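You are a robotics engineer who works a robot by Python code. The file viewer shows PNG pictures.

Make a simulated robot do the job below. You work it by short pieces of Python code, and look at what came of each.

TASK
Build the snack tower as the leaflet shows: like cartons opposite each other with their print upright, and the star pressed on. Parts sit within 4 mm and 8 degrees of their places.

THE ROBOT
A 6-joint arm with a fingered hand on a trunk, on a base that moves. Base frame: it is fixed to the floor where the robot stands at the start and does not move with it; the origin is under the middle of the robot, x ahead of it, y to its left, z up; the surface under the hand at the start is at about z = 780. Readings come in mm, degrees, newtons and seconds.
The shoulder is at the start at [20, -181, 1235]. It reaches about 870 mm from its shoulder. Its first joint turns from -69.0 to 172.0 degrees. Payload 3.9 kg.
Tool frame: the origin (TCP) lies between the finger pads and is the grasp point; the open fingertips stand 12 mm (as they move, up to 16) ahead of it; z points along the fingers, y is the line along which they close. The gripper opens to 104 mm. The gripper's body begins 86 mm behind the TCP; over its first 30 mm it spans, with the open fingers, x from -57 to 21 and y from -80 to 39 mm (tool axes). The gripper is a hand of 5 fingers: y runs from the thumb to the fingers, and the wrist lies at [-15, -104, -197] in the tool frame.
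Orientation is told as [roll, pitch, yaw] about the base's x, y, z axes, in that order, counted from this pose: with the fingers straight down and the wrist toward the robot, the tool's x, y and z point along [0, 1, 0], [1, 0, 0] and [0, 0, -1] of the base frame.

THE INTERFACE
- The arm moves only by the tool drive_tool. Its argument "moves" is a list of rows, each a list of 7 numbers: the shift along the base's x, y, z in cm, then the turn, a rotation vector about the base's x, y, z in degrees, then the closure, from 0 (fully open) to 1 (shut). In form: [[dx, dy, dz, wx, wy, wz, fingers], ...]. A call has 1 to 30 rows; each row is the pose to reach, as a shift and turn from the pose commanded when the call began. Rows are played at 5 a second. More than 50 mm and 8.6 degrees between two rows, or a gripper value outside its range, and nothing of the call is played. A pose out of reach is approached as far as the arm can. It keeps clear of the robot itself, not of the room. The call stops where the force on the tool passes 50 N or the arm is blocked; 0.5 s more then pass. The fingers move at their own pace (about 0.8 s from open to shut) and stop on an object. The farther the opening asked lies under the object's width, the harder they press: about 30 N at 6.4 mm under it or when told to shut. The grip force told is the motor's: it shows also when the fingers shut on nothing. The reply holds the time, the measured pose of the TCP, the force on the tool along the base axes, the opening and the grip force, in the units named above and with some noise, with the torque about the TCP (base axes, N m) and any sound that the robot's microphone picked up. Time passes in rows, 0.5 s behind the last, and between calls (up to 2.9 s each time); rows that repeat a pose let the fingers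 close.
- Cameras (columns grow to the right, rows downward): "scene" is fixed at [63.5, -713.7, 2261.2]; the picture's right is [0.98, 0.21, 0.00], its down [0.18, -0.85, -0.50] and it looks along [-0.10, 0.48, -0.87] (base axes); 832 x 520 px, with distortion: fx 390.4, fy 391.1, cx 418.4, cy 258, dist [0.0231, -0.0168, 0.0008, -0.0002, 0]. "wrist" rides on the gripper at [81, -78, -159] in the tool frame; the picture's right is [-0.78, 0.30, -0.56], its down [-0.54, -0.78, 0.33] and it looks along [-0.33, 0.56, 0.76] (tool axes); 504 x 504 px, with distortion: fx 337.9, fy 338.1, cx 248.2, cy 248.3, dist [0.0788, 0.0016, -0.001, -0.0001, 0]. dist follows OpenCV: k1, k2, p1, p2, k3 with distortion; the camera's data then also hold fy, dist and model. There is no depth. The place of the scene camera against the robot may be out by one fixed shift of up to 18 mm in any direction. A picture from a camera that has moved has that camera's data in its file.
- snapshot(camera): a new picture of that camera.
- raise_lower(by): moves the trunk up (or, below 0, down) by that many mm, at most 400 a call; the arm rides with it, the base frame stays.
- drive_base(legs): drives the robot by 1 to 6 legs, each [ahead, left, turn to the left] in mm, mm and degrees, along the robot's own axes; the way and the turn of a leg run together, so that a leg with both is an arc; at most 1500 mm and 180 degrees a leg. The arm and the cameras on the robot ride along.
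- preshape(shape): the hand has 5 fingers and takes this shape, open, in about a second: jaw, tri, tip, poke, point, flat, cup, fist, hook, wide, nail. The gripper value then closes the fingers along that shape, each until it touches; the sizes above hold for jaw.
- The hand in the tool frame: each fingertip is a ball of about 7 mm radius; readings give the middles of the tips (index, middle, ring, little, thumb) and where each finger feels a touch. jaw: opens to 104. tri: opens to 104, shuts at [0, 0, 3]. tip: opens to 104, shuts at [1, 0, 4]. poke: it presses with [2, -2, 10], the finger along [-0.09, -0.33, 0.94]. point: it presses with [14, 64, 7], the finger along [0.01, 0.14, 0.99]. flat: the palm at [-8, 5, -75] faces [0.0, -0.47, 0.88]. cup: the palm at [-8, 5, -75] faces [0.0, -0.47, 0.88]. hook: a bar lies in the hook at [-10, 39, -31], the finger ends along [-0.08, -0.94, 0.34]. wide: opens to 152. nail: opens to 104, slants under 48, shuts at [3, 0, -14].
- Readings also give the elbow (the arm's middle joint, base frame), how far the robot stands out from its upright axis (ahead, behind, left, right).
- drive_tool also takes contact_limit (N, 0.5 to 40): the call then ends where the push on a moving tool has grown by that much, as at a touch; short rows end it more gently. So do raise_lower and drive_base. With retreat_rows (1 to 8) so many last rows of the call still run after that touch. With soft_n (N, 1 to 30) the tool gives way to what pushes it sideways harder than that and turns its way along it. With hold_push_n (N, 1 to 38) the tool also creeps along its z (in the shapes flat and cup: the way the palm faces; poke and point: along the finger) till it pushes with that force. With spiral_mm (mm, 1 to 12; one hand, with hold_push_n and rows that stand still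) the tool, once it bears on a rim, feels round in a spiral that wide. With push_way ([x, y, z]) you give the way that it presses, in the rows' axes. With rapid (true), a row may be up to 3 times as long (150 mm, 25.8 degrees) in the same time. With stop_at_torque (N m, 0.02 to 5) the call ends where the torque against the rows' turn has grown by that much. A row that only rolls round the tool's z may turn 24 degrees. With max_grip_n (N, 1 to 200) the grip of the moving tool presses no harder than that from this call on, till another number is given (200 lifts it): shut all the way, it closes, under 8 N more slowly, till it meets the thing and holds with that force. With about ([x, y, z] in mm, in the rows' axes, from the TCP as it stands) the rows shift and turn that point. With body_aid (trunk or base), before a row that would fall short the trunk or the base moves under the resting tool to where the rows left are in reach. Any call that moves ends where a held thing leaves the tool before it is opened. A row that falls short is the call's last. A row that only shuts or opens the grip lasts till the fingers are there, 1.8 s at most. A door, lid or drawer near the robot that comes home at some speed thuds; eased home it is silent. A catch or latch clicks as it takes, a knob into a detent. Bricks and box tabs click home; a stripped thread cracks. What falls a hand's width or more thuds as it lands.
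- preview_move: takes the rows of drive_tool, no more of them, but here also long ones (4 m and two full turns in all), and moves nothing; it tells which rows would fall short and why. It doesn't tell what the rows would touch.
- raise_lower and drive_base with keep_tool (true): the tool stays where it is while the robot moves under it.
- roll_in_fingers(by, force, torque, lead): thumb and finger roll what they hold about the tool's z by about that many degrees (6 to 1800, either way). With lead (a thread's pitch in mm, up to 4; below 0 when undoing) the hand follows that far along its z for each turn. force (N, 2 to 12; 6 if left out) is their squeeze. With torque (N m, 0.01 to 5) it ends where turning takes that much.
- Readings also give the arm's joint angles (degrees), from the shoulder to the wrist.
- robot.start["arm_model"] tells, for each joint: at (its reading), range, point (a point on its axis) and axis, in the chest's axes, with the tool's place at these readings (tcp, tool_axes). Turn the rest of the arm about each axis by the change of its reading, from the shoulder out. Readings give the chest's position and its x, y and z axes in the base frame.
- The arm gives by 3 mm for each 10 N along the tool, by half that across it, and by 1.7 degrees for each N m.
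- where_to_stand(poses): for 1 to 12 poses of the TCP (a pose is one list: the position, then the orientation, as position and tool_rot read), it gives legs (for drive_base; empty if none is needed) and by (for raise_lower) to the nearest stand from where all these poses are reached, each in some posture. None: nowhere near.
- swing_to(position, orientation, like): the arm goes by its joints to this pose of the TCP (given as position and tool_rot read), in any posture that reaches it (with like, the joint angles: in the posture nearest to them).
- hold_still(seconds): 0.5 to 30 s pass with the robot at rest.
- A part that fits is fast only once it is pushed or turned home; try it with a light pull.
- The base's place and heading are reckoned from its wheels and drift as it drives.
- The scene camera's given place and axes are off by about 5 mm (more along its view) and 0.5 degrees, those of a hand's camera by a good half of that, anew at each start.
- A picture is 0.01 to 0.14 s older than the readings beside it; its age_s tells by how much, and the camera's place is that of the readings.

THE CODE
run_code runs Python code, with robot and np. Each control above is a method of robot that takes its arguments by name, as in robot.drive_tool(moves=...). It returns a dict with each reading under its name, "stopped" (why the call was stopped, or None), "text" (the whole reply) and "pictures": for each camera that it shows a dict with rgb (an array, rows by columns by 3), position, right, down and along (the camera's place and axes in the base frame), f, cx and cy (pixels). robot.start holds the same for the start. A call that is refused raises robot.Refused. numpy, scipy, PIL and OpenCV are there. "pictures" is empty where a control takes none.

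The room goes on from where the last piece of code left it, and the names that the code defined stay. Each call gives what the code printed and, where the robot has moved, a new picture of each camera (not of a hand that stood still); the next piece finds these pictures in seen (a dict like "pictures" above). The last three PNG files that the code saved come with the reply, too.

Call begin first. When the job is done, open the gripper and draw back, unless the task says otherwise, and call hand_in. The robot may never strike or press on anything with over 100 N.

Request:
begin()

```text
The code runs in /workdir/runs/start0.
t: 0.0
position: [480.8, -311.9, 1064.6]
tool_rot: [0.1, 0.1, 0.1]
contact_force: [0.5, 0.0, -0.3]
moment: [0.01, 0.01, 0.02]
finger_gap: 103.9
grip_force: 0.1
shape: jaw
fingertips: [[6.4, 58.1, 3.5], [-10.4, 59.3, 3.6], [-27.9, 58.7, 0.3], [-43.1, 57.1, -19.3], [-0.3, -59.6, 1.7]]
joint angles: [34.7, 26.5, 0.0, 123.9, 29.5, -115.7, 15.9]
elbow: [201.5, -330.3, 1000.2]
trunk travel left (down, up): [-340.0, 118.0]
robot x, y, heading: [-0.4, -3.1, 0.1]
stands out: [557.0, 284.0, 284.0, 402.0]
chest position: [-18.1, -2.6, 1235.6]
chest axes: [[0.9992, 0.0001, -0.039], [0.0, 1.0, 0.0029], [0.039, -0.0029, 0.9992]]
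at 0 s; pictures: scene, wrist
```

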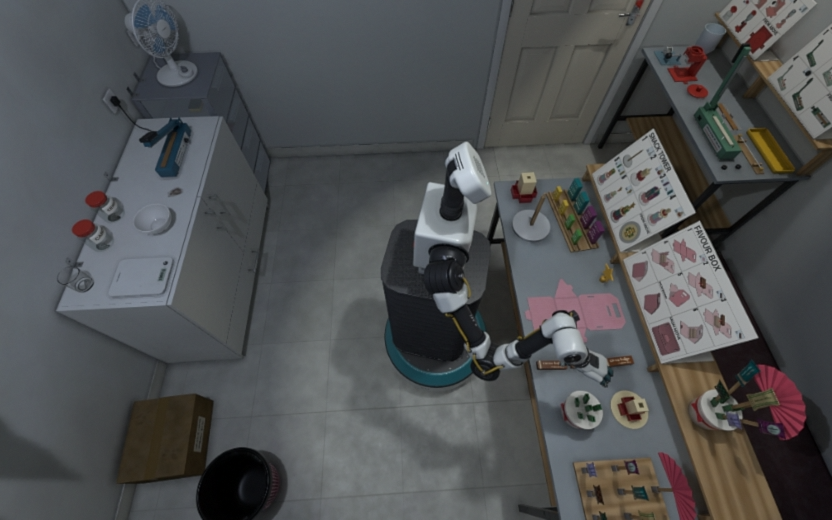

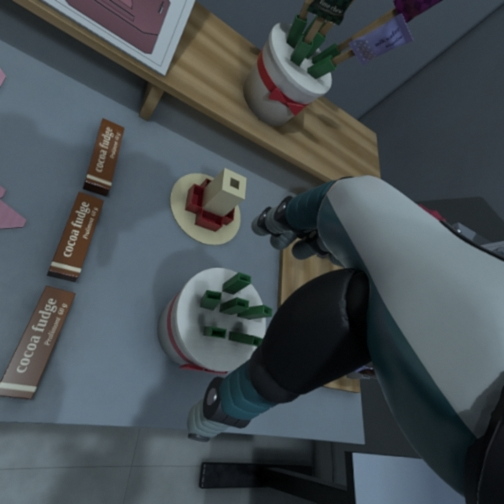

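```python
from PIL import Image
import cv2
s=robot.start
print(s.keys())
print(s['arm_model'])
for k,v in s['pictures'].items():
    print(k,{a:(b if a!='rgb' else b.shape) for a,b in v.items()})
im=Image.fromarray(s['pictures']['scene']['rgb'])
im.crop((480,110,740,330)).resize((1300,1100),Image.LANCZOS).save('a.png')
```

```text
dict_keys(['stopped', 'text', 't', 'position', 'tool_rot', 'contact_force', 'moment', 'finger_gap', 'grip_force', 'shape', 'fingertips', 'joint angles', 'elbow', 'trunk travel left (down, up)', 'robot x, y, heading', 'stands out', 'chest position', 'chest axes', 'pictures', 'arm_model'])
{'at': [34.7, 26.53, 0.0, 123.91, 29.52, -115.67, 15.95], 'range': [[-66.0, 170.0], [-23.0, 147.0], [0.0, 0.0], [2.0, 144.0], [-164.0, 164.0], [-115.0, 115.0], [-172.0, 172.0]], 'point': [[38.5, -108.1, 1.3], [38.5, -177.8, 1.5], [89.2, -222.3, -71.3], [231.9, -326.2, -224.3], [296.8, -312.9, -147.4], [391.8, -320.4, 45.5], [426.5, -320.6, 2.9]], 'axis': [[-0.0001, -1.0, 0.0029], [-0.8215, -0.0015, -0.5702], [0.0, 0.0, 0.0], [-0.2548, -0.8936, 0.3695], [0.3973, 0.2516, 0.8825], [0.2127, -0.9607, 0.1781], [0.6325, -0.0035, -0.7745]], 'slides': [False, False, False, False, False, False, False], 'tcp': [503.8, -306.3, -147.6], 'tool_axes': [[0.0001, 1.0, -0.0045], [0.9992, 0.0001, 0.039], [0.039, -0.0045, -0.9992]]}
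scene {'position': array([  63.5, -713.7, 2261.2]), 'right': array([0.9773, 0.2117, 0.    ]), 'down': array([ 0.1839, -0.849 , -0.4954]), 'along': array([-0.1049,  0.4842, -0.8686]), 'f': 390.4, 'cx': 418.4, 'cy': 258.0, 'fy': 391.1, 'dist': array([ 0.0231, -0.0168,  0.0008, -0.0002,  0.    ]), 'model': 'radial', 'age_s': 0.085, 'rgb': (520, 832, 3)}
wrist {'position': array([ 400.9, -231.7, 1223.5]), 'right': array([ 0.295 , -0.778 ,  0.5547]), 'down': array([-0.7786, -0.5323, -0.3323]), 'along': array([ 0.5538, -0.3339, -0.7628]), 'f': 337.9, 'cx': 248.2, 'cy': 248.3, 'fy': 338.1, 'dist': array([ 0.0788,  0.0016, -0.001 , -0.0001,  0.    ]), 'model': 'radial', 'age_s': 0.041, 'rgb': (504, 504, 3)}
at 0 s; pictures: a.png
```

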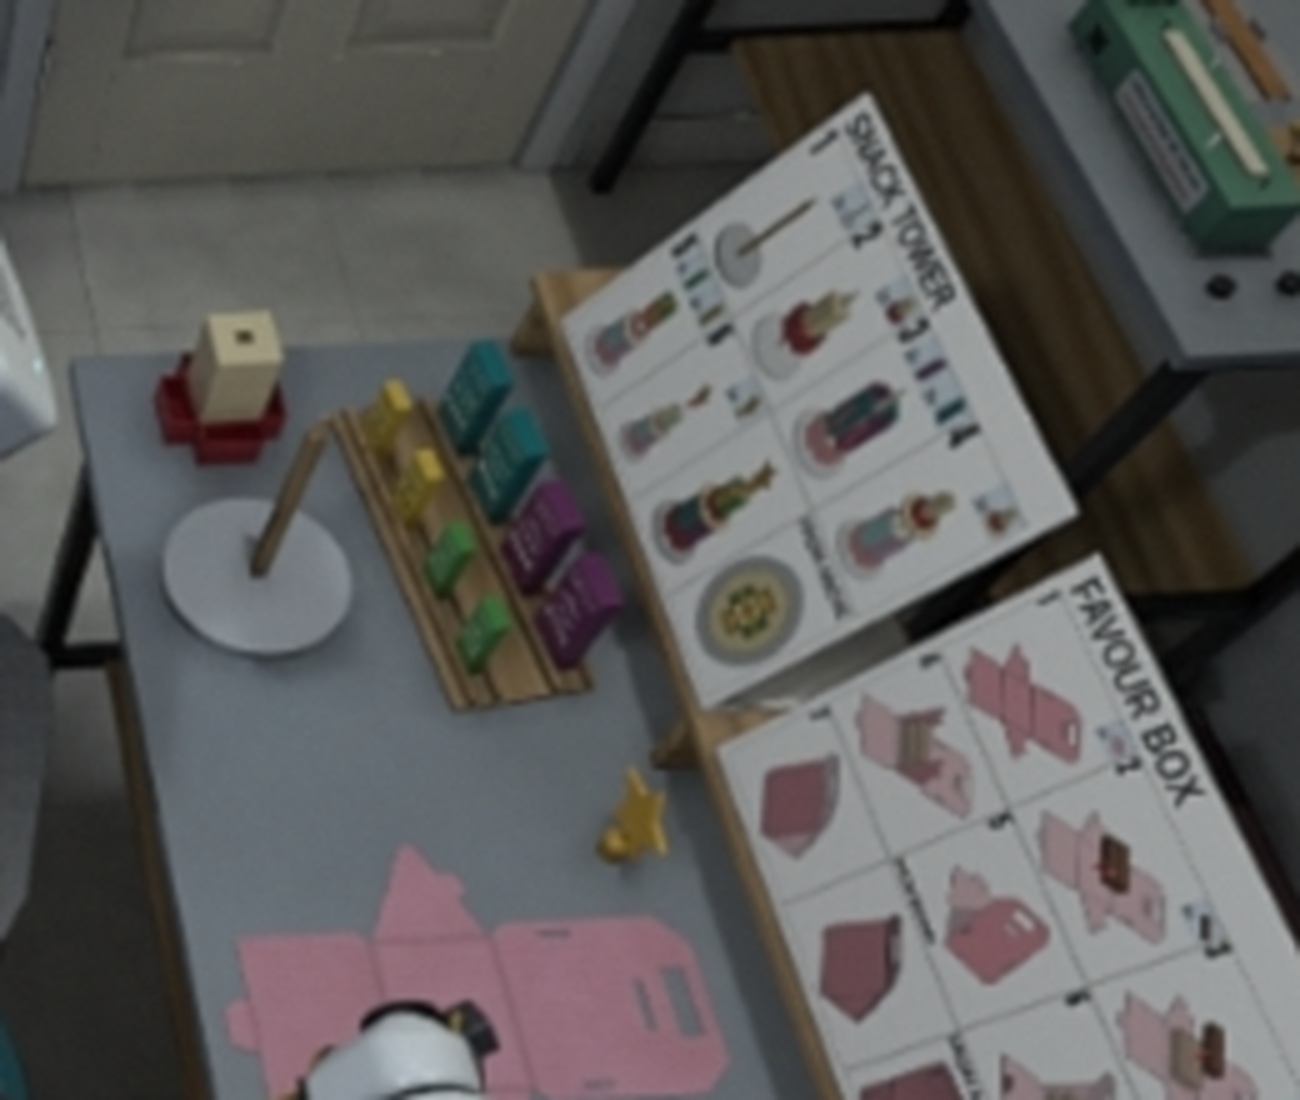

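```python
from scipy.spatial.transform import Rotation as Rot
np.set_printoptions(precision=1,suppress=True,linewidth=160)
def Kof(c): return np.array([[c['f'],0,c['cx']],[0,c['fy'],c['cy']],[0,0,1]],float)
def Rof(c): return np.array([c['right'],c['down'],c['along']],float)
def ray(c,u,v):
    p=cv2.undistortPoints(np.array([[[u,v]]],float),Kof(c),np.array(c['dist'],float))[0,0]
    d=Rof(c).T@np.array([p[0],p[1],1.]); return d/np.linalg.norm(d)
def onz(c,u,v,z):
    d=ray(c,u,v);o=np.array(c['position'],float);return o+d*(z-o[2])/d[2]
def proj(c,P):
    P=np.atleast_2d(np.array(P,float));q=(P-np.array(c['position']))@Rof(c).T
    uv,_=cv2.projectPoints(q,np.zeros(3),np.zeros(3),Kof(c),np.array(c['dist'],float));return uv[:,0]
def tri(obs):
    A=np.zeros((3,3));b=np.zeros(3)
    for c,u,v in obs:
        d=ray(c,u,v);M=np.eye(3)-np.outer(d,d);A+=M;b+=M@np.array(c['position'])
    p=np.linalg.solve(A,b)
    return p,[np.round(proj(c,p)[0]-[u,v],1) for c,u,v in obs]
R0=np.array([[0,1,0],[1,0,0],[0,0,-1]],float).T
def Rrpy(rpy): return Rot.from_euler('xyz',rpy,degrees=True).as_matrix()@R0
def rpyR(R): return Rot.from_matrix(R@R0.T).as_euler('xyz',degrees=True)
S0=s['pictures']['scene'];W0=s['pictures']['wrist']
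def cs(x,y): return (480+x/5,110+y/5)
for n,(x,y),z in [('plate',(258,575),790),('bigtier',(225,425),790),('rack1',(335,412),785),('rack2',(455,712),785),('rack3',(592,688),785),('star',(612,850),790),('tablecorner',(72,360),780),('leaf bl',(565,320),860),('leaf br',(703,708),860)]:
    print(n,onz(S0,*cs(x,y),z))
print('small tier',onz(S0,630,409,785),onz(W0,205,209,785))
print('table edge',onz(S0,555,505,780),onz(W0,100,425,780),onz(W0,365,443,780))
im.crop((520,330,800,520)).resize((1400,950),Image.LANCZOS).save('a.png')
Image.fromarray(W0['rgb']).resize((1260,1260),Image.LANCZOS).save('b.png')
```

```text
plate [352.7 384.2 790. ]
bigtier [309.5 551.6 790. ]
rack1 [412.  593.9 785. ]
rack2 [531.9 278.4 785. ]
rack3 [648.7 328.8 785. ]
star [661.1 166.4 790. ]
tablecorner [158.3 609.8 780. ]
leaf bl [598.3 683.3 860. ]
leaf br [708.2 275.4 860. ]
small tier [ 749.1 -332.9  785. ] [ 735.4 -327.1  785. ]
table edge [ 502.6 -680.7  780. ] [ 414.1 -335.6  780. ] [ 527.7 -750.2  780. ]
at 0 s; pictures: a.png, b.png
```

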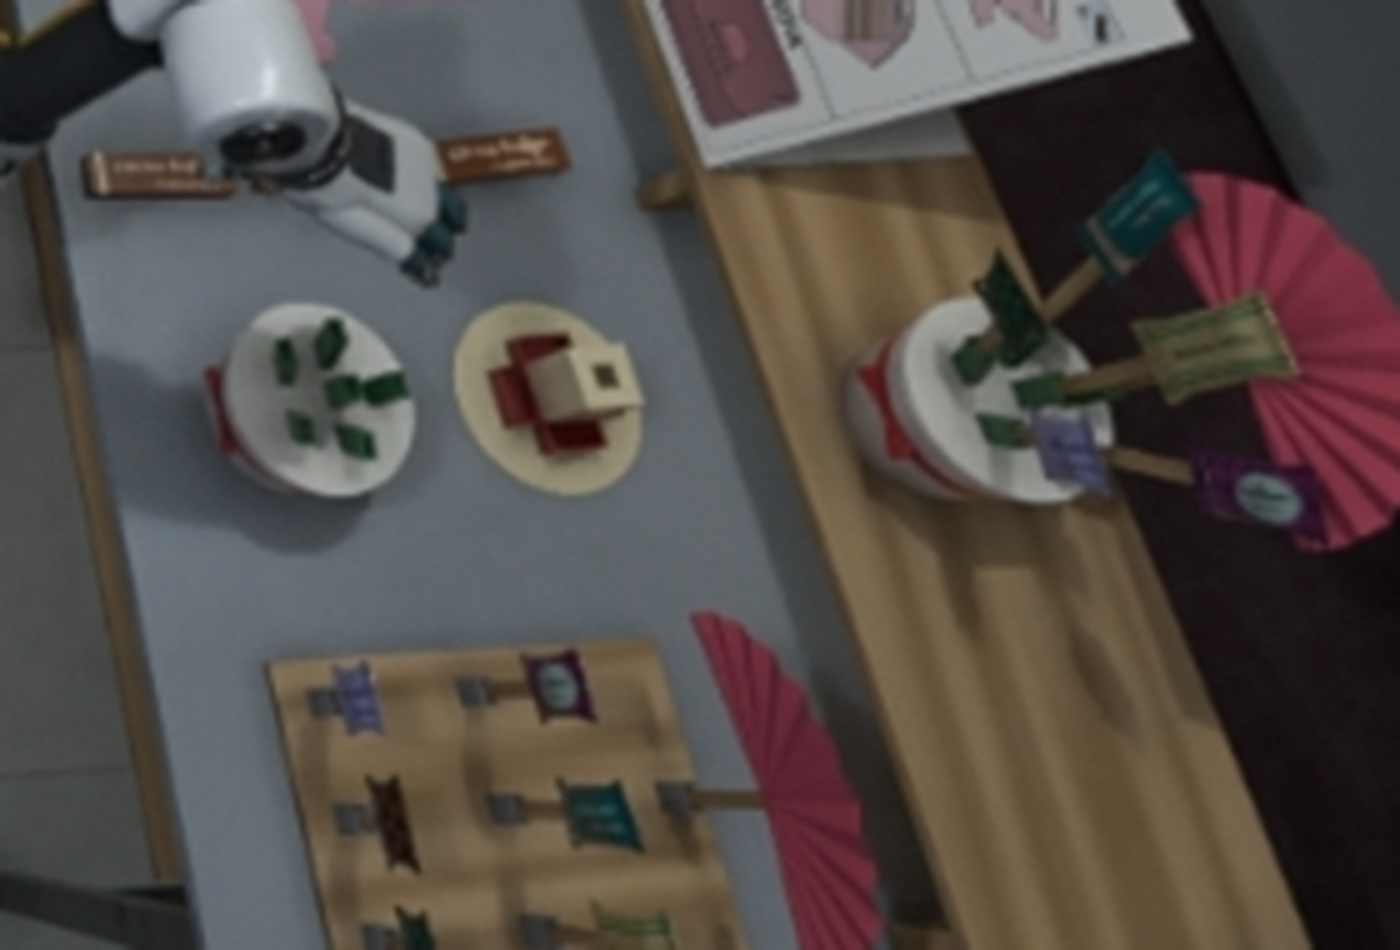

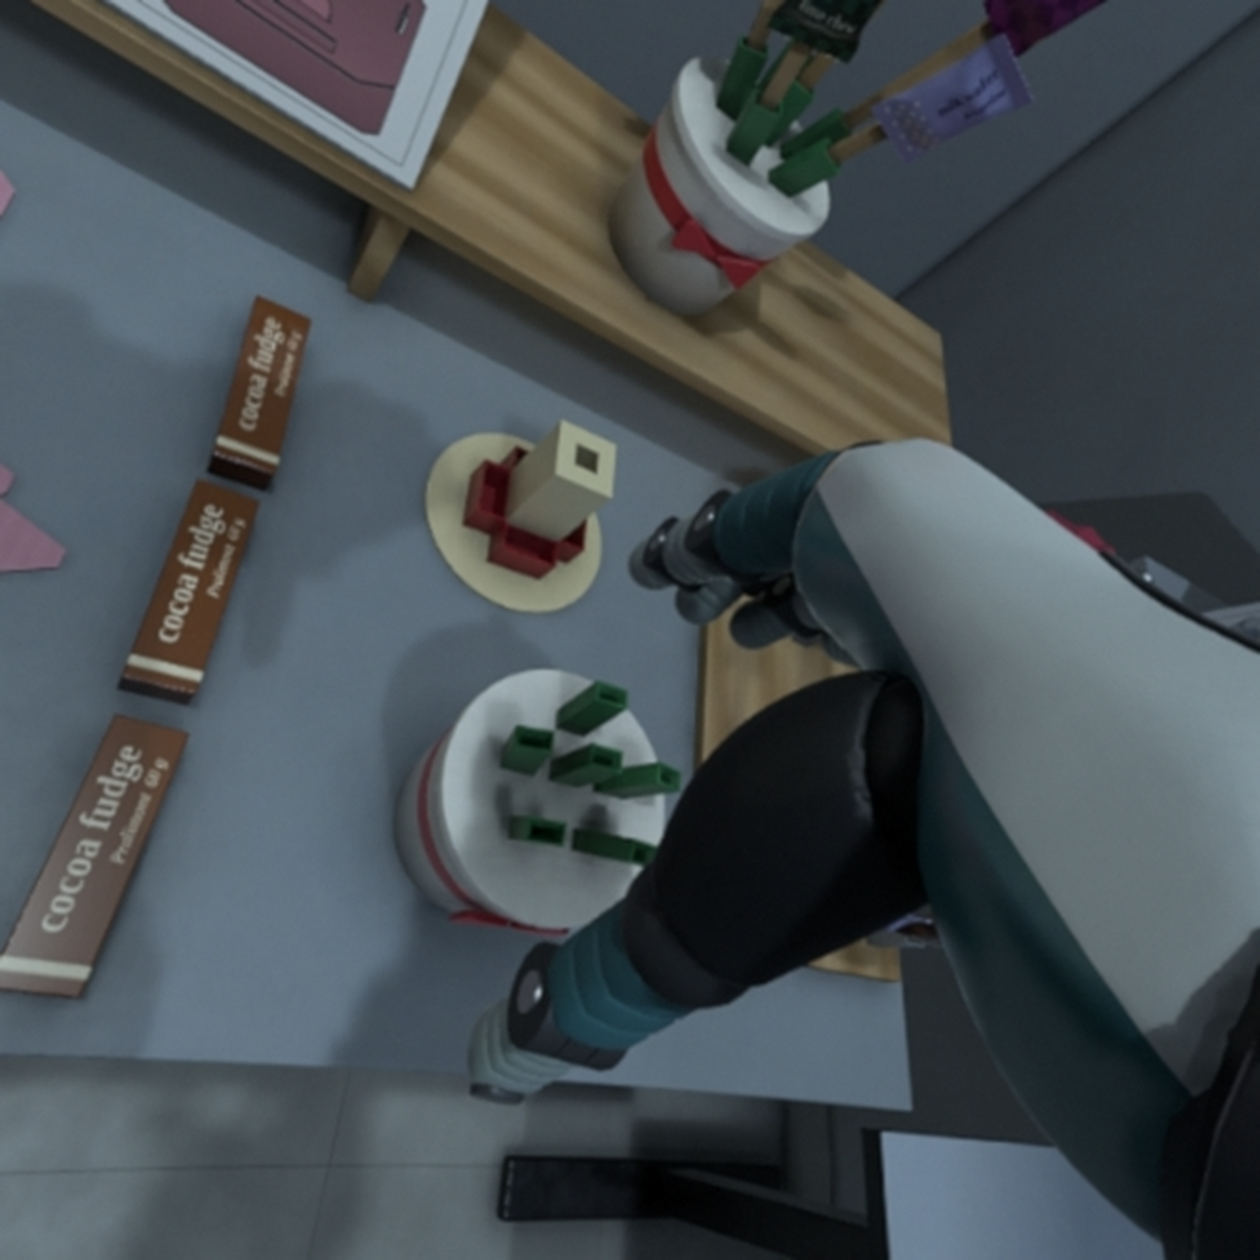

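```python
last=None
def show(r,full=False):
    global last
    last=r
    if full: print(r['text'])
    else: print('t',r['t'],'pos',np.array(r['position']),'rot',np.array(r['tool_rot']),'F',np.array(r['contact_force']),'gap',r['finger_gap'],'grip',r['grip_force'],'J',np.array(r['joint angles']),'stop',r['stopped'])
    return r
r=show(robot.raise_lower(by=100),True)
r=show(robot.drive_base(legs=[[-60,0,0],[0,0,15],[0,380,0]]),True)
```

```text
t: 1.8
position: [480.3, -312.6, 1163.5]
tool_rot: [0.2, 0.2, 0.1]
contact_force: [0.0, -0.4, 0.5]
moment: [0.01, -0.01, 0.02]
finger_gap: 103.9
grip_force: 0.0
shape: jaw
fingertips: [[6.4, 58.1, 3.5], [-10.4, 59.3, 3.6], [-27.9, 58.7, 0.3], [-43.1, 57.1, -19.3], [-0.3, -59.6, 1.7]]
joint angles: [33.5, 24.6, 0.0, 121.4, 27.3, -114.9, 13.8]
elbow: [200.0, -318.8, 1103.7]
trunk travel left (down, up): [-440.0, 18.0]
robot x, y, heading: [-0.4, -3.1, 0.1]
stands out: [557.0, 284.0, 284.0, 390.0]
chest position: [-28.3, -3.7, 1336.1]
chest axes: [[1.0, 0.0, -0.002], [0.0, 1.0, 0.0029], [0.002, -0.0029, 1.0]]
t: 6.2
position: [384.4, 187.9, 1164.5]
tool_rot: [0.1, 0.0, 15.2]
contact_force: [-0.2, -0.2, 0.4]
moment: [-0.07, -0.02, 0.03]
finger_gap: 104.0
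grip_force: 0.0
shape: jaw
fingertips: [[6.4, 58.1, 3.5], [-10.4, 59.3, 3.6], [-27.9, 58.7, 0.3], [-43.1, 57.1, -19.3], [-0.3, -59.6, 1.7]]
joint angles: [33.8, 24.5, 0.0, 121.5, 27.3, -115.2, 13.8]
elbow: [115.2, 106.6, 1103.4]
trunk travel left (down, up): [-439.0, 18.0]
robot x, y, heading: [-160.3, 363.5, 15.2]
stands out: [557.0, 314.0, 284.0, 389.0]
chest position: [-187.2, 352.2, 1336.5]
chest axes: [[0.9653, 0.2611, -0.0023], [-0.2611, 0.9653, 0.002], [0.0027, -0.0013, 1.0]]
at 6 s; pictures: scene, wrist
```

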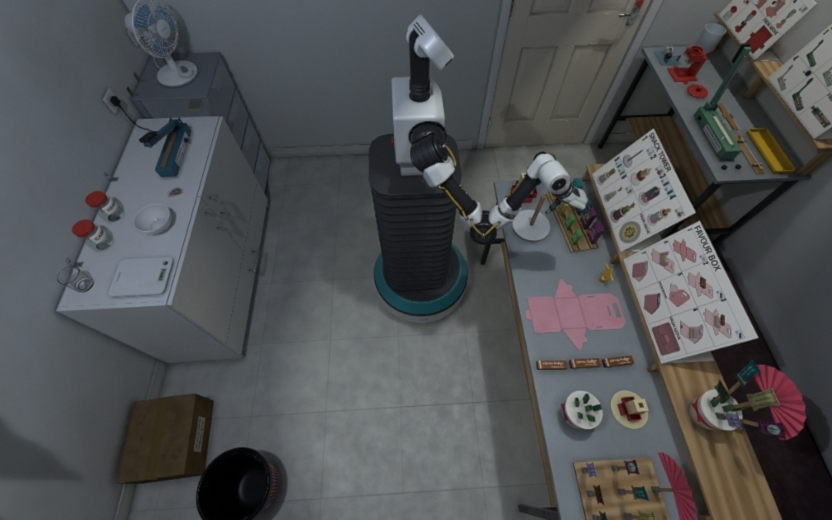

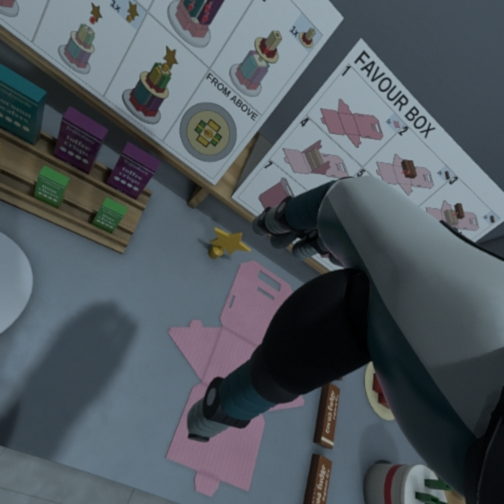

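```python
from scipy.optimize import least_squares
TH=np.radians(15.2)
T=Rot.from_euler('z',TH).as_matrix()   # table->base
def B(u,v=None,z=None):
    p=np.array(u if v is None else [u,v,z],float); return p@T.T
def U(p): return np.array(p,float)@T
def Rt(roll,pitch,yaw): return T@Rrpy([roll,pitch,yaw])
def cur(): return np.array(last['position'],float),Rrpy(last['tool_rot'])
grip=0.0
def rows_to(p,R,g=None,step=40,astep=7,p0=None,R0_=None,hold=1):
    global grip
    if p0 is None: p0,R0_=cur()
    if g is None: g=grip
    d=np.array(p)-p0; w=Rot.from_matrix(R@R0_.T).as_rotvec(degrees=True)
    n=max(1,int(np.ceil(max(np.linalg.norm(d)/step,np.linalg.norm(w)/astep))))
    rows=[list(d*(i/n)/10)+list(w*i/n)+[g] for i in range(1,n+1)]
    rows+= [rows[-1]]*hold
    return [[float(x) for x in r] for r in rows]
def prev(p,R):
    r=robot.preview_move(moves=rows_to(p,R,step=100,astep=20,hold=0)); print(r['text']); return r
AM=s['arm_model']
def fk(q,chest=None):
    # returns tcp, R, joint points (base frame)
    chest=chest or last
    C=np.array(chest['chest axes'],float).T; c0=np.array(chest['chest position'],float)
    R=np.eye(3);t=np.zeros(3);pts=[]
    for i in range(7):
        p=np.array(AM['point'][i]);a=np.array(AM['axis'][i],float)
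        pts.append(R@p+t)
        if np.linalg.norm(a)<.5: continue
        Ri=Rot.from_rotvec(a/np.linalg.norm(a)*np.radians(q[i]-AM['at'][i])).as_matrix()
        t=R@(p-Ri@p)+t;R=R@Ri
    tcp=R@np.array(AM['tcp'])+t;Rr=R@np.array(AM['tool_axes']).T
    return C@tcp+c0,C@Rr,np.array(pts)@C.T+c0
IDX=[0,1,3,4,5,6]
def ik(p,R,q0=None,chest=None):
    q0=np.array(q0 if q0 is not None else last['joint angles'],float)
    lo=np.array([AM['range'][i][0] for i in IDX]);hi=np.array([AM['range'][i][1] for i in IDX])
    def full(x): q=np.zeros(7);q[IDX]=x;return q
    def f(x):
        a,b,_=fk(full(x),chest);return np.r_[a-p,3*Rot.from_matrix(b@R.T).as_rotvec(degrees=True)]
    so=least_squares(f,np.clip(q0[IDX],lo+.1,hi-.1),bounds=(lo,hi))
    return full(so.x),np.linalg.norm(so.fun)
a,b,pts=fk(last['joint angles']);print(a,rpyR(b));print(U(pts))
p0,Rc=cur();w=seen['wrist']
CAMP=Rc.T@(w['position']-p0);CAMR=Rof(w)@Rc;print(CAMP,np.round(CAMR,3).tolist())
def look(cam,target,R):
    # minimal turn of R so that camera looks at target
    d=np.array(target)-np.array(cam);d/=np.linalg.norm(d);a=R@CAMR[2]
    ax=np.cross(a,d);ang=np.arctan2(np.linalg.norm(ax),a@d)
    R2=Rot.from_rotvec(ax/np.linalg.norm(ax)*ang).as_matrix()@R
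    return np.array(cam)-R2@CAMP,R2
p,R=look(B(560,270,1230),B(830,240,970),Rt(0,0,0))
print(U(p),rpyR(T.T@R));q,e=ik(p,R);print(q,e,U(fk(q)[2]));prev(p,R)
```

```text
[ 382.4  190.5 1168.1] [-0.  -0.  15.2]
[[ -49.9  280.8 1337.5]
 [ -50.   211.1 1337.6]
 [   0.2  169.9 1262.5]
 [ 141.9   73.5 1103.8]
 [ 211.    83.9 1177.4]
 [ 314.6   68.7 1365.4]
 [ 347.6   68.6 1321.5]]
[  81.5  -79.1 -159.8] [[-0.777, 0.296, -0.556], [-0.534, -0.777, 0.333], [-0.334, 0.555, 0.762]]
[ 676.9  235.4 1076.5] [  9.  -10.4  10.6]
[ 58.6  -1.5   0.   50.8  15.2 -63.8  -8.4] 1.2791381160520736e-13 [[ -49.9  280.8 1337.5]
 [ -50.   211.1 1337.6]
 [  34.7  213.6 1285.9]
 [ 247.9  219.3 1190.6]
 [ 349.3  221.4 1194.6]
 [ 550.3  165.3 1247. ]
 [ 588.6  179.5 1210.3]]
every row is in reach
fingertips at the last pose, as now bent (base frame): [[639.0, 436.0, 1088.0], [648.0, 422.0, 1084.0], [655.0, 406.0, 1086.0], [658.0, 388.0, 1101.0], [538.0, 381.0, 1067.0]]
at 6 s; pictures: scene, wrist
```

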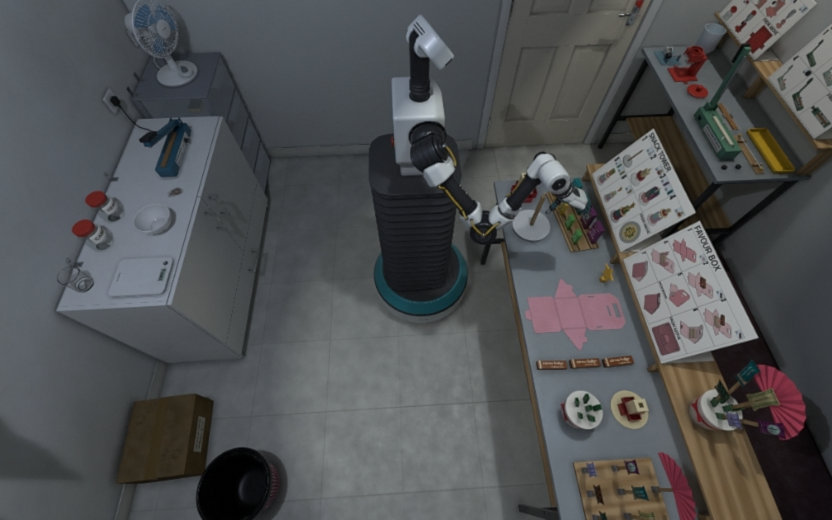

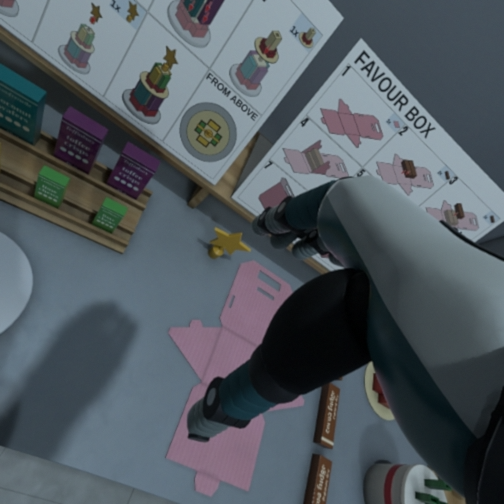

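```python
W1=seen['wrist']
for n,o in [('tr',[(S0,695,213),(W1,343,19)]),('br',[(S0,620.6,251.6),(W1,214,184)]),('star base',[(S0,602.4,280),(W1,214,251)]),('rackfr',[(S0,571,252.4),(W1,123,253)])]:
    p,e=tri(o);print(n,U(p),e)
# pole top
base=onz(S0,*cs(258,572),795)
for z in (1000,1020,1040,1060): print(z,proj(S0,[base[0],base[1],z]),cs(325,420))
def lookpx(cam,target,R,px=(160,160)):
    d=np.array(target)-np.array(cam);d/=np.linalg.norm(d)
    v=np.array([(px[0]-248.2)/338,(px[1]-248.3)/338,1]);v/=np.linalg.norm(v)
    a=R@(CAMR.T@v)
    ax=np.cross(a,d);ang=np.arctan2(np.linalg.norm(ax),a@d)
    R2=Rot.from_rotvec(ax/np.linalg.norm(ax)*ang).as_matrix()@R
    return np.array(cam)-R2@CAMP,R2
p,R=lookpx(B(540,290,1290),B(840,290,960),Rt(0,0,-20))
print(U(p),rpyR(T.T@R));q,e=ik(p,R);print(q,e,U(fk(q)[2]));prev(p,R)
```

```text
tr [ 892.    68.1 1134. ] [array([-0.1,  0.2]), array([ 0.2, -0.7])]
br [744.4  70.8 874.4] [array([-0.5,  0.2]), array([ 0.4, -1. ])]
star base [685.4  -9.  781.3] [array([-0.2,  0. ]), array([ 0.2, -0.4])]
rackfr [586.6 131.  781.3] [array([-0.3,  0. ]), array([ 0.5, -0.7])]
1000 [[544.3 195.7]] (545.0, 194.0)
1020 [[545.7 192.5]] (545.0, 194.0)
1040 [[547.1 189.3]] (545.0, 194.0)
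1060 [[548.6 186. ]] (545.0, 194.0)
[ 610.8  220.9 1120.8] [  9.8  -1.5 -11.9]
[ 52.1  -6.1   0.   73.2  -5.6 -85.7  16.9] 7.061346019797293e-13 [[ -49.9  280.8 1337.5]
 [ -50.   211.1 1337.6]
 [  27.8  221.5 1276.8]
 [ 227.7  245.7 1158.4]
 [ 324.   251.6 1190. ]
 [ 493.8  196.1 1309.9]
 [ 528.7  196.4 1267.5]]
every row is in reach
fingertips at the last pose, as now bent (base frame): [[588.0, 384.0, 1123.0], [590.0, 367.0, 1119.0], [591.0, 350.0, 1120.0], [589.0, 332.0, 1136.0], [471.0, 371.0, 1120.0]]
at 6 s; pictures: scene, wrist
```

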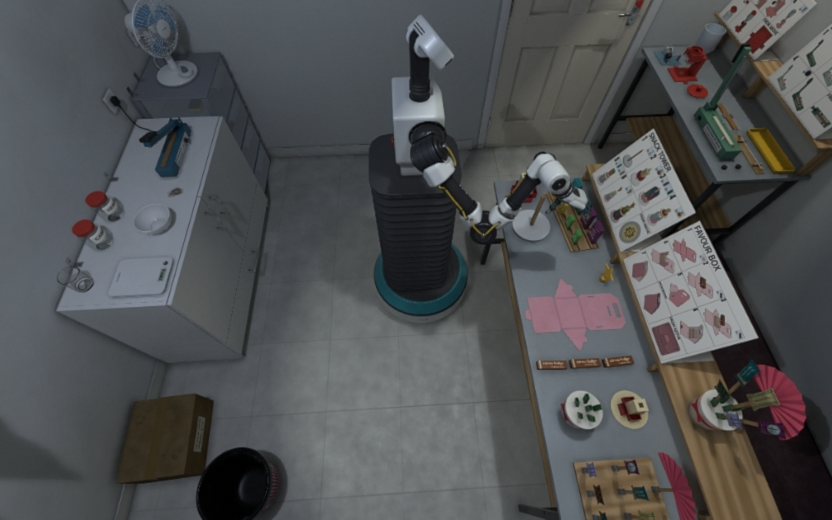

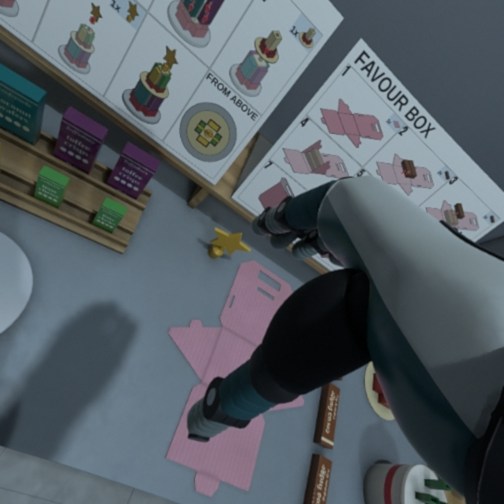

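```python
def go(p,R=None,g=None,step=40,astep=7,hold=1,quiet=False,**kw):
    global grip,last
    if R is None: R=cur()[1]
    if g is not None: grip=g
    rows=rows_to(p,R,grip,step,astep,hold=hold)
    assert len(rows)<=30,len(rows)
    r=robot.drive_tool(moves=rows,**kw); last=r
    if not quiet or r['stopped']: rep(r)
    return r
def rep(r=None):
    r=r or last
    print('t',r['t'],'U',U(r['position']),'rpyT',rpyR(T.T@Rrpy(r['tool_rot'])),'F',U(r['contact_force']),'M',np.round(U(r['moment']),2).tolist(),'gap',r['finger_gap'],'grip',r['grip_force'],'J',np.array(r['joint angles']),'stop',r['stopped'])
    for l in r['text'].split('\n'):
        if any(k in l.lower() for k in ('sound','touch','short','click','thud','heard')): print('   ',l)
def snap(cam='wrist'):
    r=robot.snapshot(camera=cam)
    return r['pictures'][cam]
def rect(c,o,ex,ey,w,h,sc):
    xs,ys=np.meshgrid(np.arange(int(w*sc))/sc,np.arange(int(h*sc))/sc)
    P=np.array(o)+xs[...,None]*np.array(ex)+ys[...,None]*np.array(ey)
    q=(P-np.array(c['position']))@Rof(c).T
    x=q[...,0]/q[...,2];y=q[...,1]/q[...,2];r2=x*x+y*y;k1,k2,p1,p2,k3=c['dist']
    f=1+k1*r2+k2*r2*r2
    xd=x*f+2*p1*x*y+p2*(r2+2*x*x);yd=y*f+p1*(r2+2*y*y)+2*p2*x*y
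    return cv2.remap(np.ascontiguousarray(c['rgb']),(xd*c['f']+c['cx']).astype('f4'),(yd*c['fy']+c['cy']).astype('f4'),cv2.INTER_CUBIC)
def save(a,n='a.png'): Image.fromarray(a).save(n)
go(p,R)
L1=snap()
ey=B(744.4-892,0,874.4-1134);ey/=np.linalg.norm(ey)
save(rect(L1,B(892,520,1134)-10*ey,B(0,-1,0),ey,470,320,3))
```

```text
t 8.9 U [ 608.7  221.7 1122. ] rpyT [  9.6  -1.3 -12. ] F [-0.1  0.2  0.5] M [0.01, 0.01, 0.0] gap 104.0 grip 0.2 J [ 52.   -6.6   0.   74.2  -6.3 -86.8  16.7] stop None
at 9 s; pictures: scene, wrist, a.png
```

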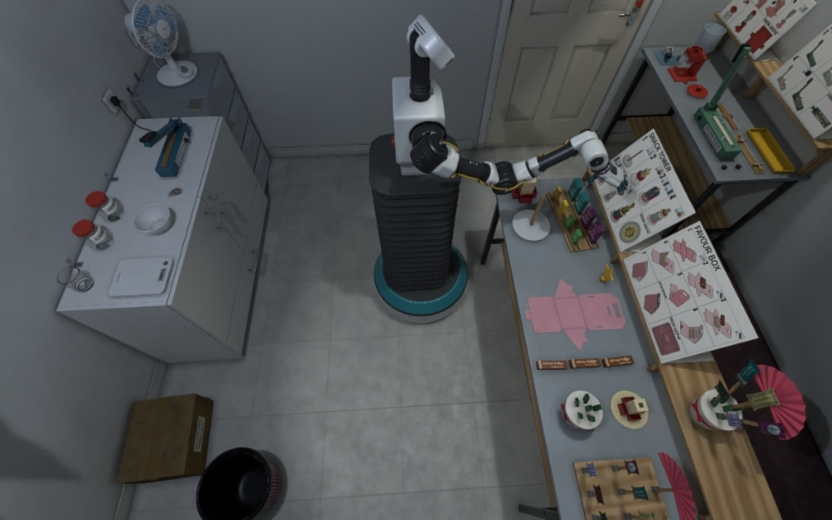

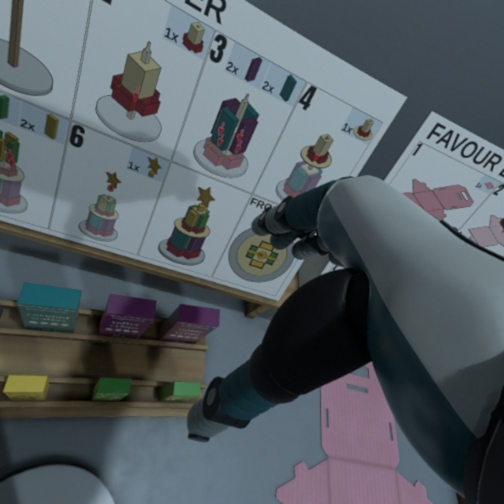

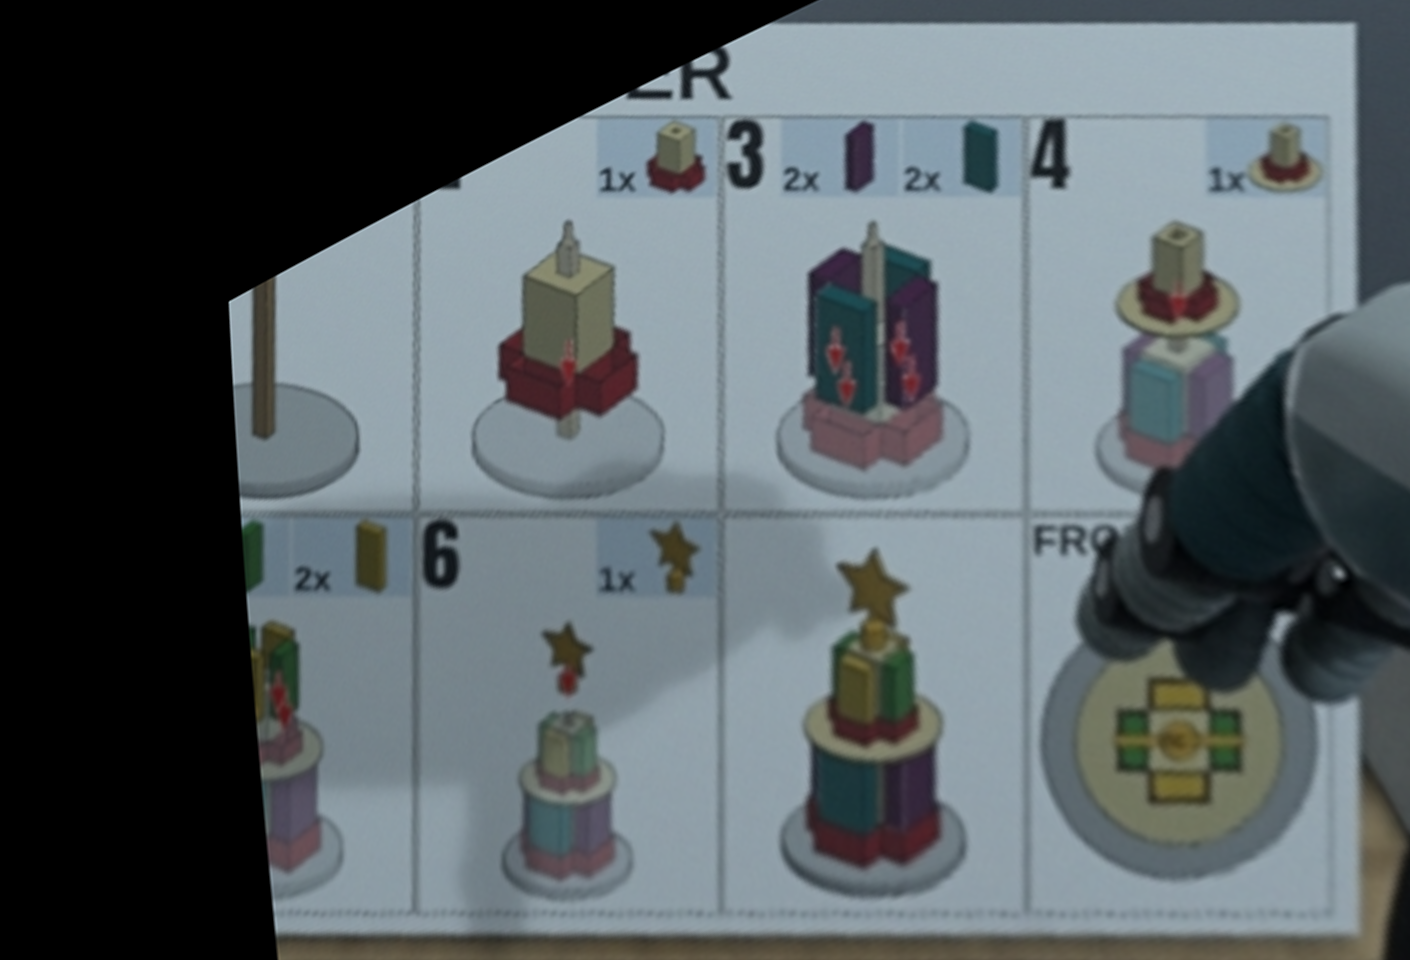

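```python
p,R=lookpx(B(600,430,1250),B(820,390,985),Rt(0,0,0),(180,170))
print(U(p),rpyR(T.T@R));q,e=ik(p,R);print(q,e,U(fk(q)[2]))
go(p,R)
L2=snap()
save(rect(L2,B(892,520,1134)-10*ey,B(0,-1,0),ey,470,320,3))
```

```text
[ 673.8  337.6 1093.7] [-2.8  0.5 -2.4]
[ 75.  -16.9   0.   18.8 -19.2 -60.6  20.8] 1.1591640756952349e-11 [[ -49.8  282.4 1337.4]
 [ -49.9  212.7 1337.5]
 [  41.8  241.5 1312.8]
 [ 263.7  308.6 1283.7]
 [ 358.2  337.9 1261.2]
 [ 571.1  336.7 1292.4]
 [ 603.6  333.1 1248.3]]
t 11.0 U [ 673.7  338.6 1094.8] rpyT [-2.5  0.5 -2.3] F [-0.1  0.5 -0.2] M [-0.02, -0.03, -0.03] gap 104.0 grip 0.0 J [ 74.3 -17.3   0.   21.  -19.2 -62.   20.4] stop None
at 11 s; pictures: scene, wrist, a.png
```

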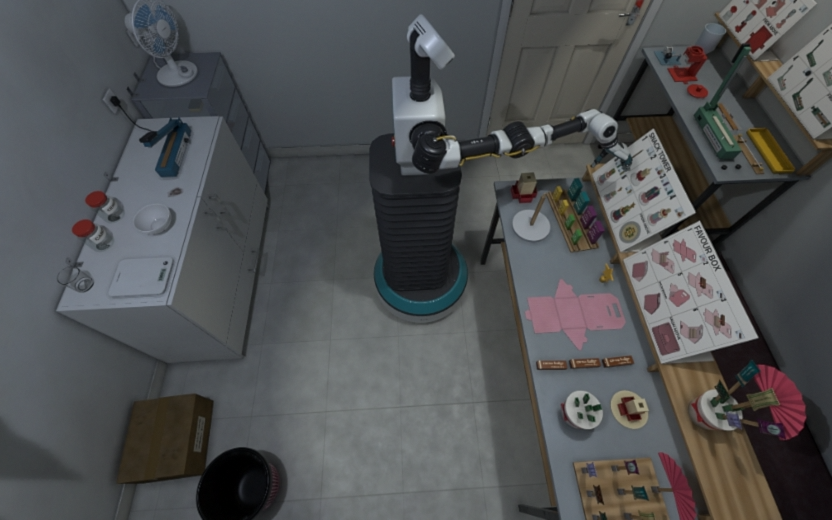

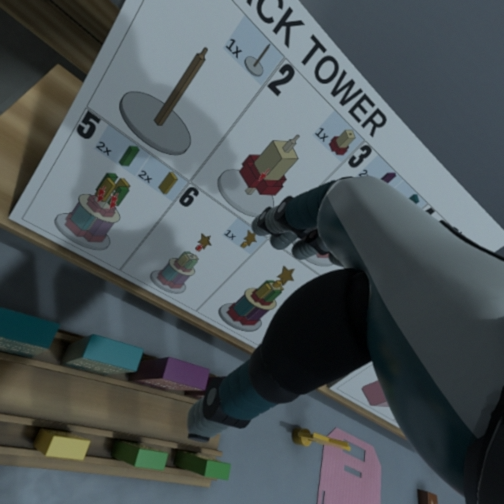

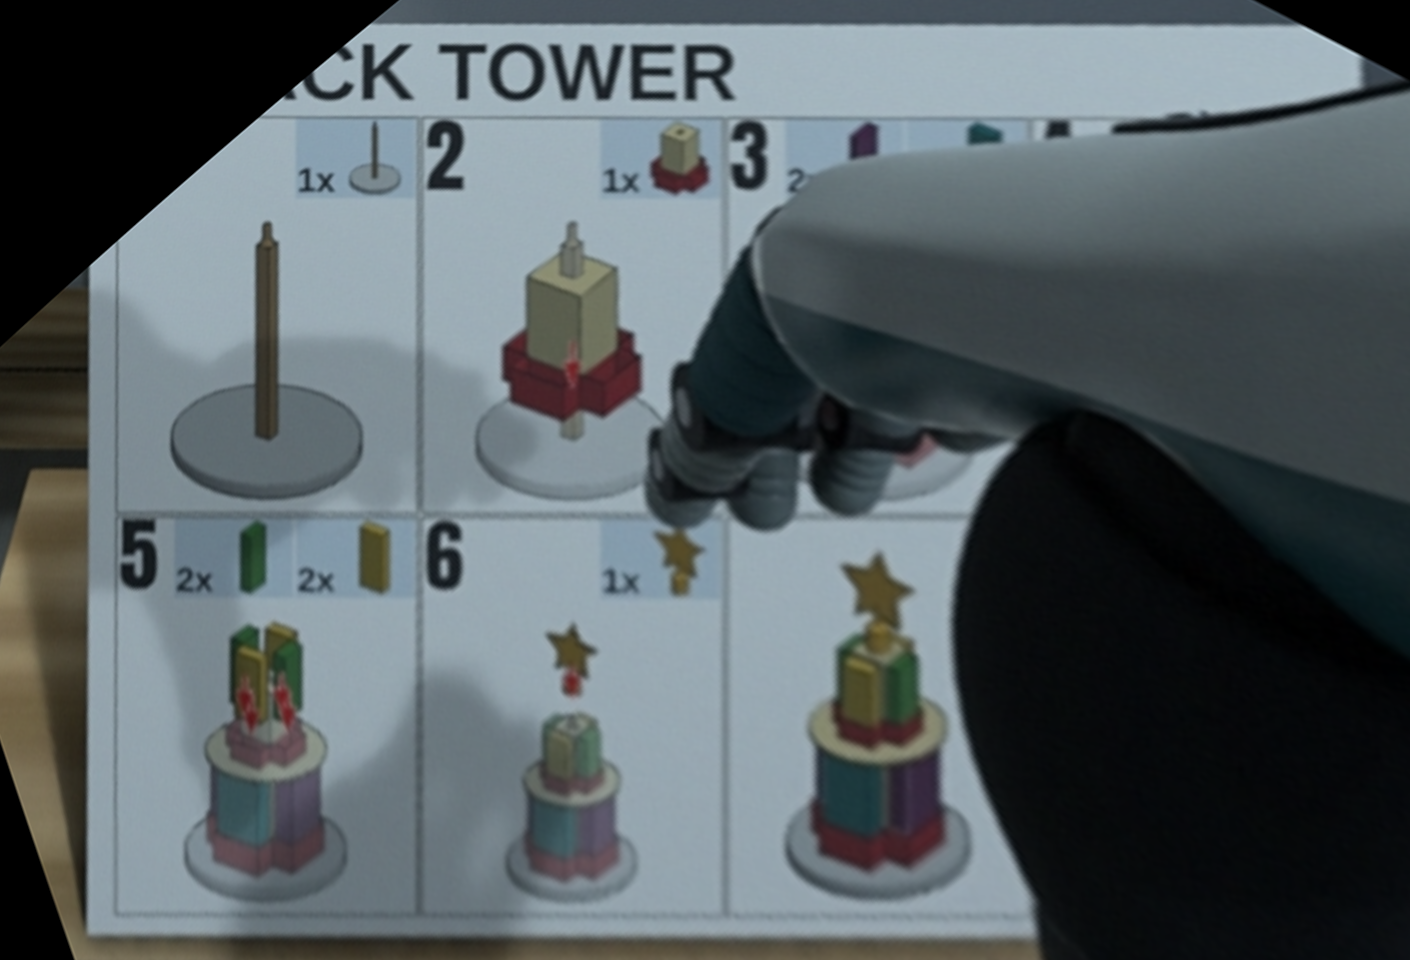

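```python
def plan(p,R,pr=True):
    q,e=ik(p,R);pts=U(fk(q)[2])
    if pr: print('U',U(p),'rpy',rpyR(T.T@R),'q',q,'err',round(e,2),'elbow',pts[3],'wrist',pts[5])
    return q,e
views={}
for n,(cam,tg,yaw) in {'a':((400,400,1270),(560,370,800),0),'b':((380,520,1260),(480,400,800),0),'c':((380,250,1280),(520,300,800),30)}.items():
    p,R=lookpx(B(*cam),B(*tg),Rt(0,0,yaw),(150,220))
    plan(p,R)
```

```text
U [ 443.3  318.8 1097. ] rpy [ 0.3 12.  -0.6] q [  38.9  -23.     0.    97.5  -19.4 -113.2   -0.1] err 19.42 elbow [ 165.6  341.3 1119.1] wrist [ 397.7  276.  1311.9]
U [ 396.8  407.4 1100.5] rpy [-10.4  17.4  -8.3] q [  85.6  -23.     0.     2.    -2.7 -102.8   27. ] err 124.7 elbow [ 257.6  341.6 1343.4] wrist [ 559.2  403.1 1302.8]
U [ 452.6  199.7 1105.1] rpy [ 0.7 13.8 29.5] q [  38.2   -0.5    0.   103.5   13.  -115.   -20. ] err 21.92 elbow [ 179.1  215.  1096.1] wrist [ 402.1  154.6 1305.9]
at 11 s; pictures: none, as the robot has not moved
```

```python
AX=np.array([AM['axis'][i] for i in IDX],float);AX/=np.linalg.norm(AX,axis=1)[:,None]
PT=np.array([AM['point'][i] for i in IDX],float);AT=np.array([AM['at'][i] for i in IDX])
LO=np.array([AM['range'][i][0] for i in IDX]);HI=np.array([AM['range'][i][1] for i in IDX])
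KS=[np.array([[0,-a[2],a[1]],[a[2],0,-a[0]],[-a[1],a[0],0]]) for a in AX];K2=[k@k for k in KS]
TC=np.array(AM['tcp']);TA=np.array(AM['tool_axes']).T;u_,_,v_=np.linalg.svd(TA);TA=u_@v_
I3=np.eye(3)
def fkc(x):
    R=I3;t=np.zeros(3);ps=[];ax=[]
    for i in range(6):
        ps.append(R@PT[i]+t);ax.append(R@AX[i]);th=np.radians(x[i]-AT[i])
        Ri=I3+np.sin(th)*KS[i]+(1-np.cos(th))*K2[i]
        t=R@(PT[i]-Ri@PT[i])+t;R=R@Ri
    return R@TC+t,R@TA,np.array(ps),np.array(ax)
def ikc(p,R,x0,it=40):
    x=np.array(x0,float)
    for k in range(it):
        a,b,ps,ax=fkc(x);w=cv2.Rodrigues(R@b.T)[0].ravel()
        e=np.r_[p-a,200*w];n=np.linalg.norm(e)
        if n<.05:break
        J=np.r_[np.cross(ax,a-ps).T,200*ax.T]
        dx=np.degrees(np.linalg.solve(J.T@J+(20+n)*np.eye(6),J.T@e));m=np.abs(dx).max()
        if m>25:dx*=25/m
        x=x+dx
    x=(x+180)%360-180
    return x,n,ps
def margin(x): return min((x-LO).min(),(HI-x).min())
def chestU(u,v,z,head=0): return B(u-27,v,z),T@Rot.from_euler('z',head,degrees=True).as_matrix()
def chestnow(): return np.array(last['chest position'],float),np.array(last['chest axes'],float).T
SEEDS=[[35,20,90,20,-90,0],[35,20,90,20,-90,120],[35,20,90,20,-90,-120],[20,30,80,90,-50,-90],[20,30,80,-90,-50,90],[20,30,80,90,50,-90],[20,30,80,-90,50,90],[20,30,80,0,40,0]]
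def sols(p,R,ch=None,seeds=None):
    c0,C=ch or chestnow();pc=C.T@(p-c0);Rc=C.T@R;out=[]
    for sd in (seeds or SEEDS):
        x,n,ps=ikc(pc,Rc,sd)
        if n<.5 and not any(np.abs(x-o[1]).max()<2 for o in out): out.append((margin(x),x,U(ps@C.T+c0)))
    return sorted(out,key=lambda o:-o[0])
def Rzy(zd,yd):
    z=B(zd);z/=np.linalg.norm(z);y=B(yd);y-=z*(y@z);y/=np.linalg.norm(y);return np.c_[np.cross(y,z),y,z]
def Rtilt(az,tilt):
    # tool +x points (horizontally) to azimuth az; fingers lean by tilt toward that azimuth (tilt 90 = side grasp, x up)
    a=np.radians(az);t=np.radians(tilt);h=np.array([np.cos(a),np.sin(a),0])
    return Rzy(h*np.sin(t)+np.array([0,0,-1])*np.cos(t),[np.sin(a),-np.cos(a),0])
print(U(last['robot x, y, heading'][:2]+[0]))
import time;t0=time.time()
for st in [(-60,393,1336),(-60,550,1336),(-150,550,1336),(-60,650,1336),(-150,550,1200)]:
    ch=chestU(*st);print(st)
    for z in (890,1000,1100):
        print(' z',z,[ (az,[int(o[0][0]) if o else None for o in [sols(B(441,278,z),Rtilt(az,t),ch,SEEDS[:5]) for t in (0,20,60)]]) for az in (0,90,180,270)])
print(time.time()-t0)
```

```text
[-59.4 392.8   0. ]
(-60, 393, 1336)
 z 890 [(0, [-1, -5, -1]), (90, [3, 15, 35]), (180, [21, 16, None]), (270, [None, None, None])]
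 z 1000 [(0, [-5, -11, -10]), (90, [0, 13, 37]), (180, [8, -7, None]), (270, [-21, -13, None])]
 z 1100 [(0, [-6, -14, -25]), (90, [-2, 8, 26]), (180, [-12, -17, None]), (270, [-35, -29, None])]
(-60, 550, 1336)
 z 890 [(0, [15, 14, 28]), (90, [31, 43, 53]), (180, [19, None, None]), (270, [None, None, None])]
 z 1000 [(0, [6, 12, 18]), (90, [24, 34, 53]), (180, [0, -8, None]), (270, [-20, -16, None])]
 z 1100 [(0, [-3, 9, 12]), (90, [8, 22, 41]), (180, [1, -6, None]), (270, [-34, -28, -18])]
(-150, 550, 1336)
 z 890 [(0, [17, 16, 27]), (90, [29, 37, None]), (180, [None, None, None]), (270, [None, None, None])]
 z 1000 [(0, [15, 15, 20]), (90, [30, 35, 46]), (180, [12, None, None]), (270, [None, None, None])]
 z 1100 [(0, [4, 14, 14]), (90, [18, 22, 42]), (180, [8, None, None]), (270, [None, None, None])]
(-60, 650, 1336)
 z 890 [(0, [22, 28, 21]), (90, [47, 54, 29]), (180, [14, None, None]), (270, [None, None, None])]
 z 1000 [(0, [7, 19, 32]), (90, [34, 44, 46]), (180, [7, None, None]), (270, [-9, -9, None])]
 z 1100 [(0, [-2, 6, 26]), (90, [20, 37, 49]), (180, [3, None, None]), (270, [-25, -22, -12])]
(-150, 550, 1200)
 z 890 [(0, [12, 15, 18]), (90, [28, 32, 45]), (180, [8, None, None]), (270, [None, None, None])]
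 z 1000 [(0, [1, 11, 13]), (90, [13, 18, 40]), (180, [5, None, None]), (270, [None, None, None])]
 z 1100 [(0, [-4, 3, 10]), (90, [2, 7, 34]), (180, [-8, None, None]), (270, [None, None, None])]
4.710188865661621
at 11 s; pictures: none, as the robot has not moved
```

```python
print('wall',U(onz(S0,487,148,0)),U(onz(S0,350,155,0)))
go(B(560,220,1130),Rt(0,0,0))
r=robot.drive_base(legs=[[0,220,0]]);last=r;rep();print(U(last['robot x, y, heading'][:2]+[0]),last['robot x, y, heading'])
def q6(): return np.array(last['joint angles'])[IDX]
def plan(p,R,pr=True):
    o=sols(p,R,seeds=[q6()])
    if not o: print('no sol',U(p));return None
    m,x,ps=o[0]
    if pr: print('U',U(p),'rpy',rpyR(T.T@R),'q',x,'margin',round(m),'elbow',ps[2],'wrist',ps[4])
    return m
for n,(cam,tg,yaw) in {'a':((400,400,1270),(560,370,800),0),'b':((380,520,1260),(480,400,800),0),'c':((380,250,1280),(520,300,800),30),'d':((300,400,1230),(520,350,820),0)}.items():
    p,R=lookpx(B(*cam),B(*tg),Rt(0,0,yaw),(150,220))
    plan(p,R)
```

```text
wall [ 536.2 1555.2    0. ] [-545.5 1536.4    0. ]
t 13.1 U [ 562.3  218.5 1131.8] rpyT [-0.3  0.  -0. ] F [-0.1  0.2  0.4] M [-0.0, -0.01, 0.0] gap 104.0 grip 0.1 J [ 48.5  -8.7   0.   85.   -8.8 -96.5   0.5] stop None
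t 15.4 U [ 561.3  438.  1131.6] rpyT [-0.3  0.  -0.3] F [ 0.1  0.2 -0.4] M [-0.04, -0.01, -0.02] gap 104.0 grip 0.0 J [ 48.5  -8.8   0.   85.1  -8.9 -96.5   0.5] stop None
[-59.3 612.1   0. ] [-217.7, 575.1, 14.9]
U [ 443.3  318.8 1097. ] rpy [ 0.3 12.  -0.6] q [  35.9   13.7  104.8   15.1 -115.1    4.3] margin 0 elbow [ 162.   355.  1095.8] wrist [ 381.9  303.6 1311.5]
U [ 396.8  407.4 1100.5] rpy [-10.4  17.4  -8.3] q [  35.7  -12.9  106.2  -27.3 -121.1   -9.6] margin -6 elbow [ 162.8  507.  1093.7] wrist [ 359.4  434.  1319.4]
U [ 452.6  199.7 1105.1] rpy [ 0.7 13.8 29.5] q [  43.5   33.6   85.3   45.3 -109.5  -26.1] margin 5 elbow [ 159.9  250.1 1159.7] wrist [ 414.   157.9 1321.4]
U [ 369.7  310.5 1070.2] rpy [-2.2  2.6 -1.5] q [  14.1   24.   128.6   21.  -105.7   14.3] margin 9 elbow [  51.   299.2 1053. ] wrist [ 274.   305.8 1272.3]
at 15 s; pictures: scene, wrist
```

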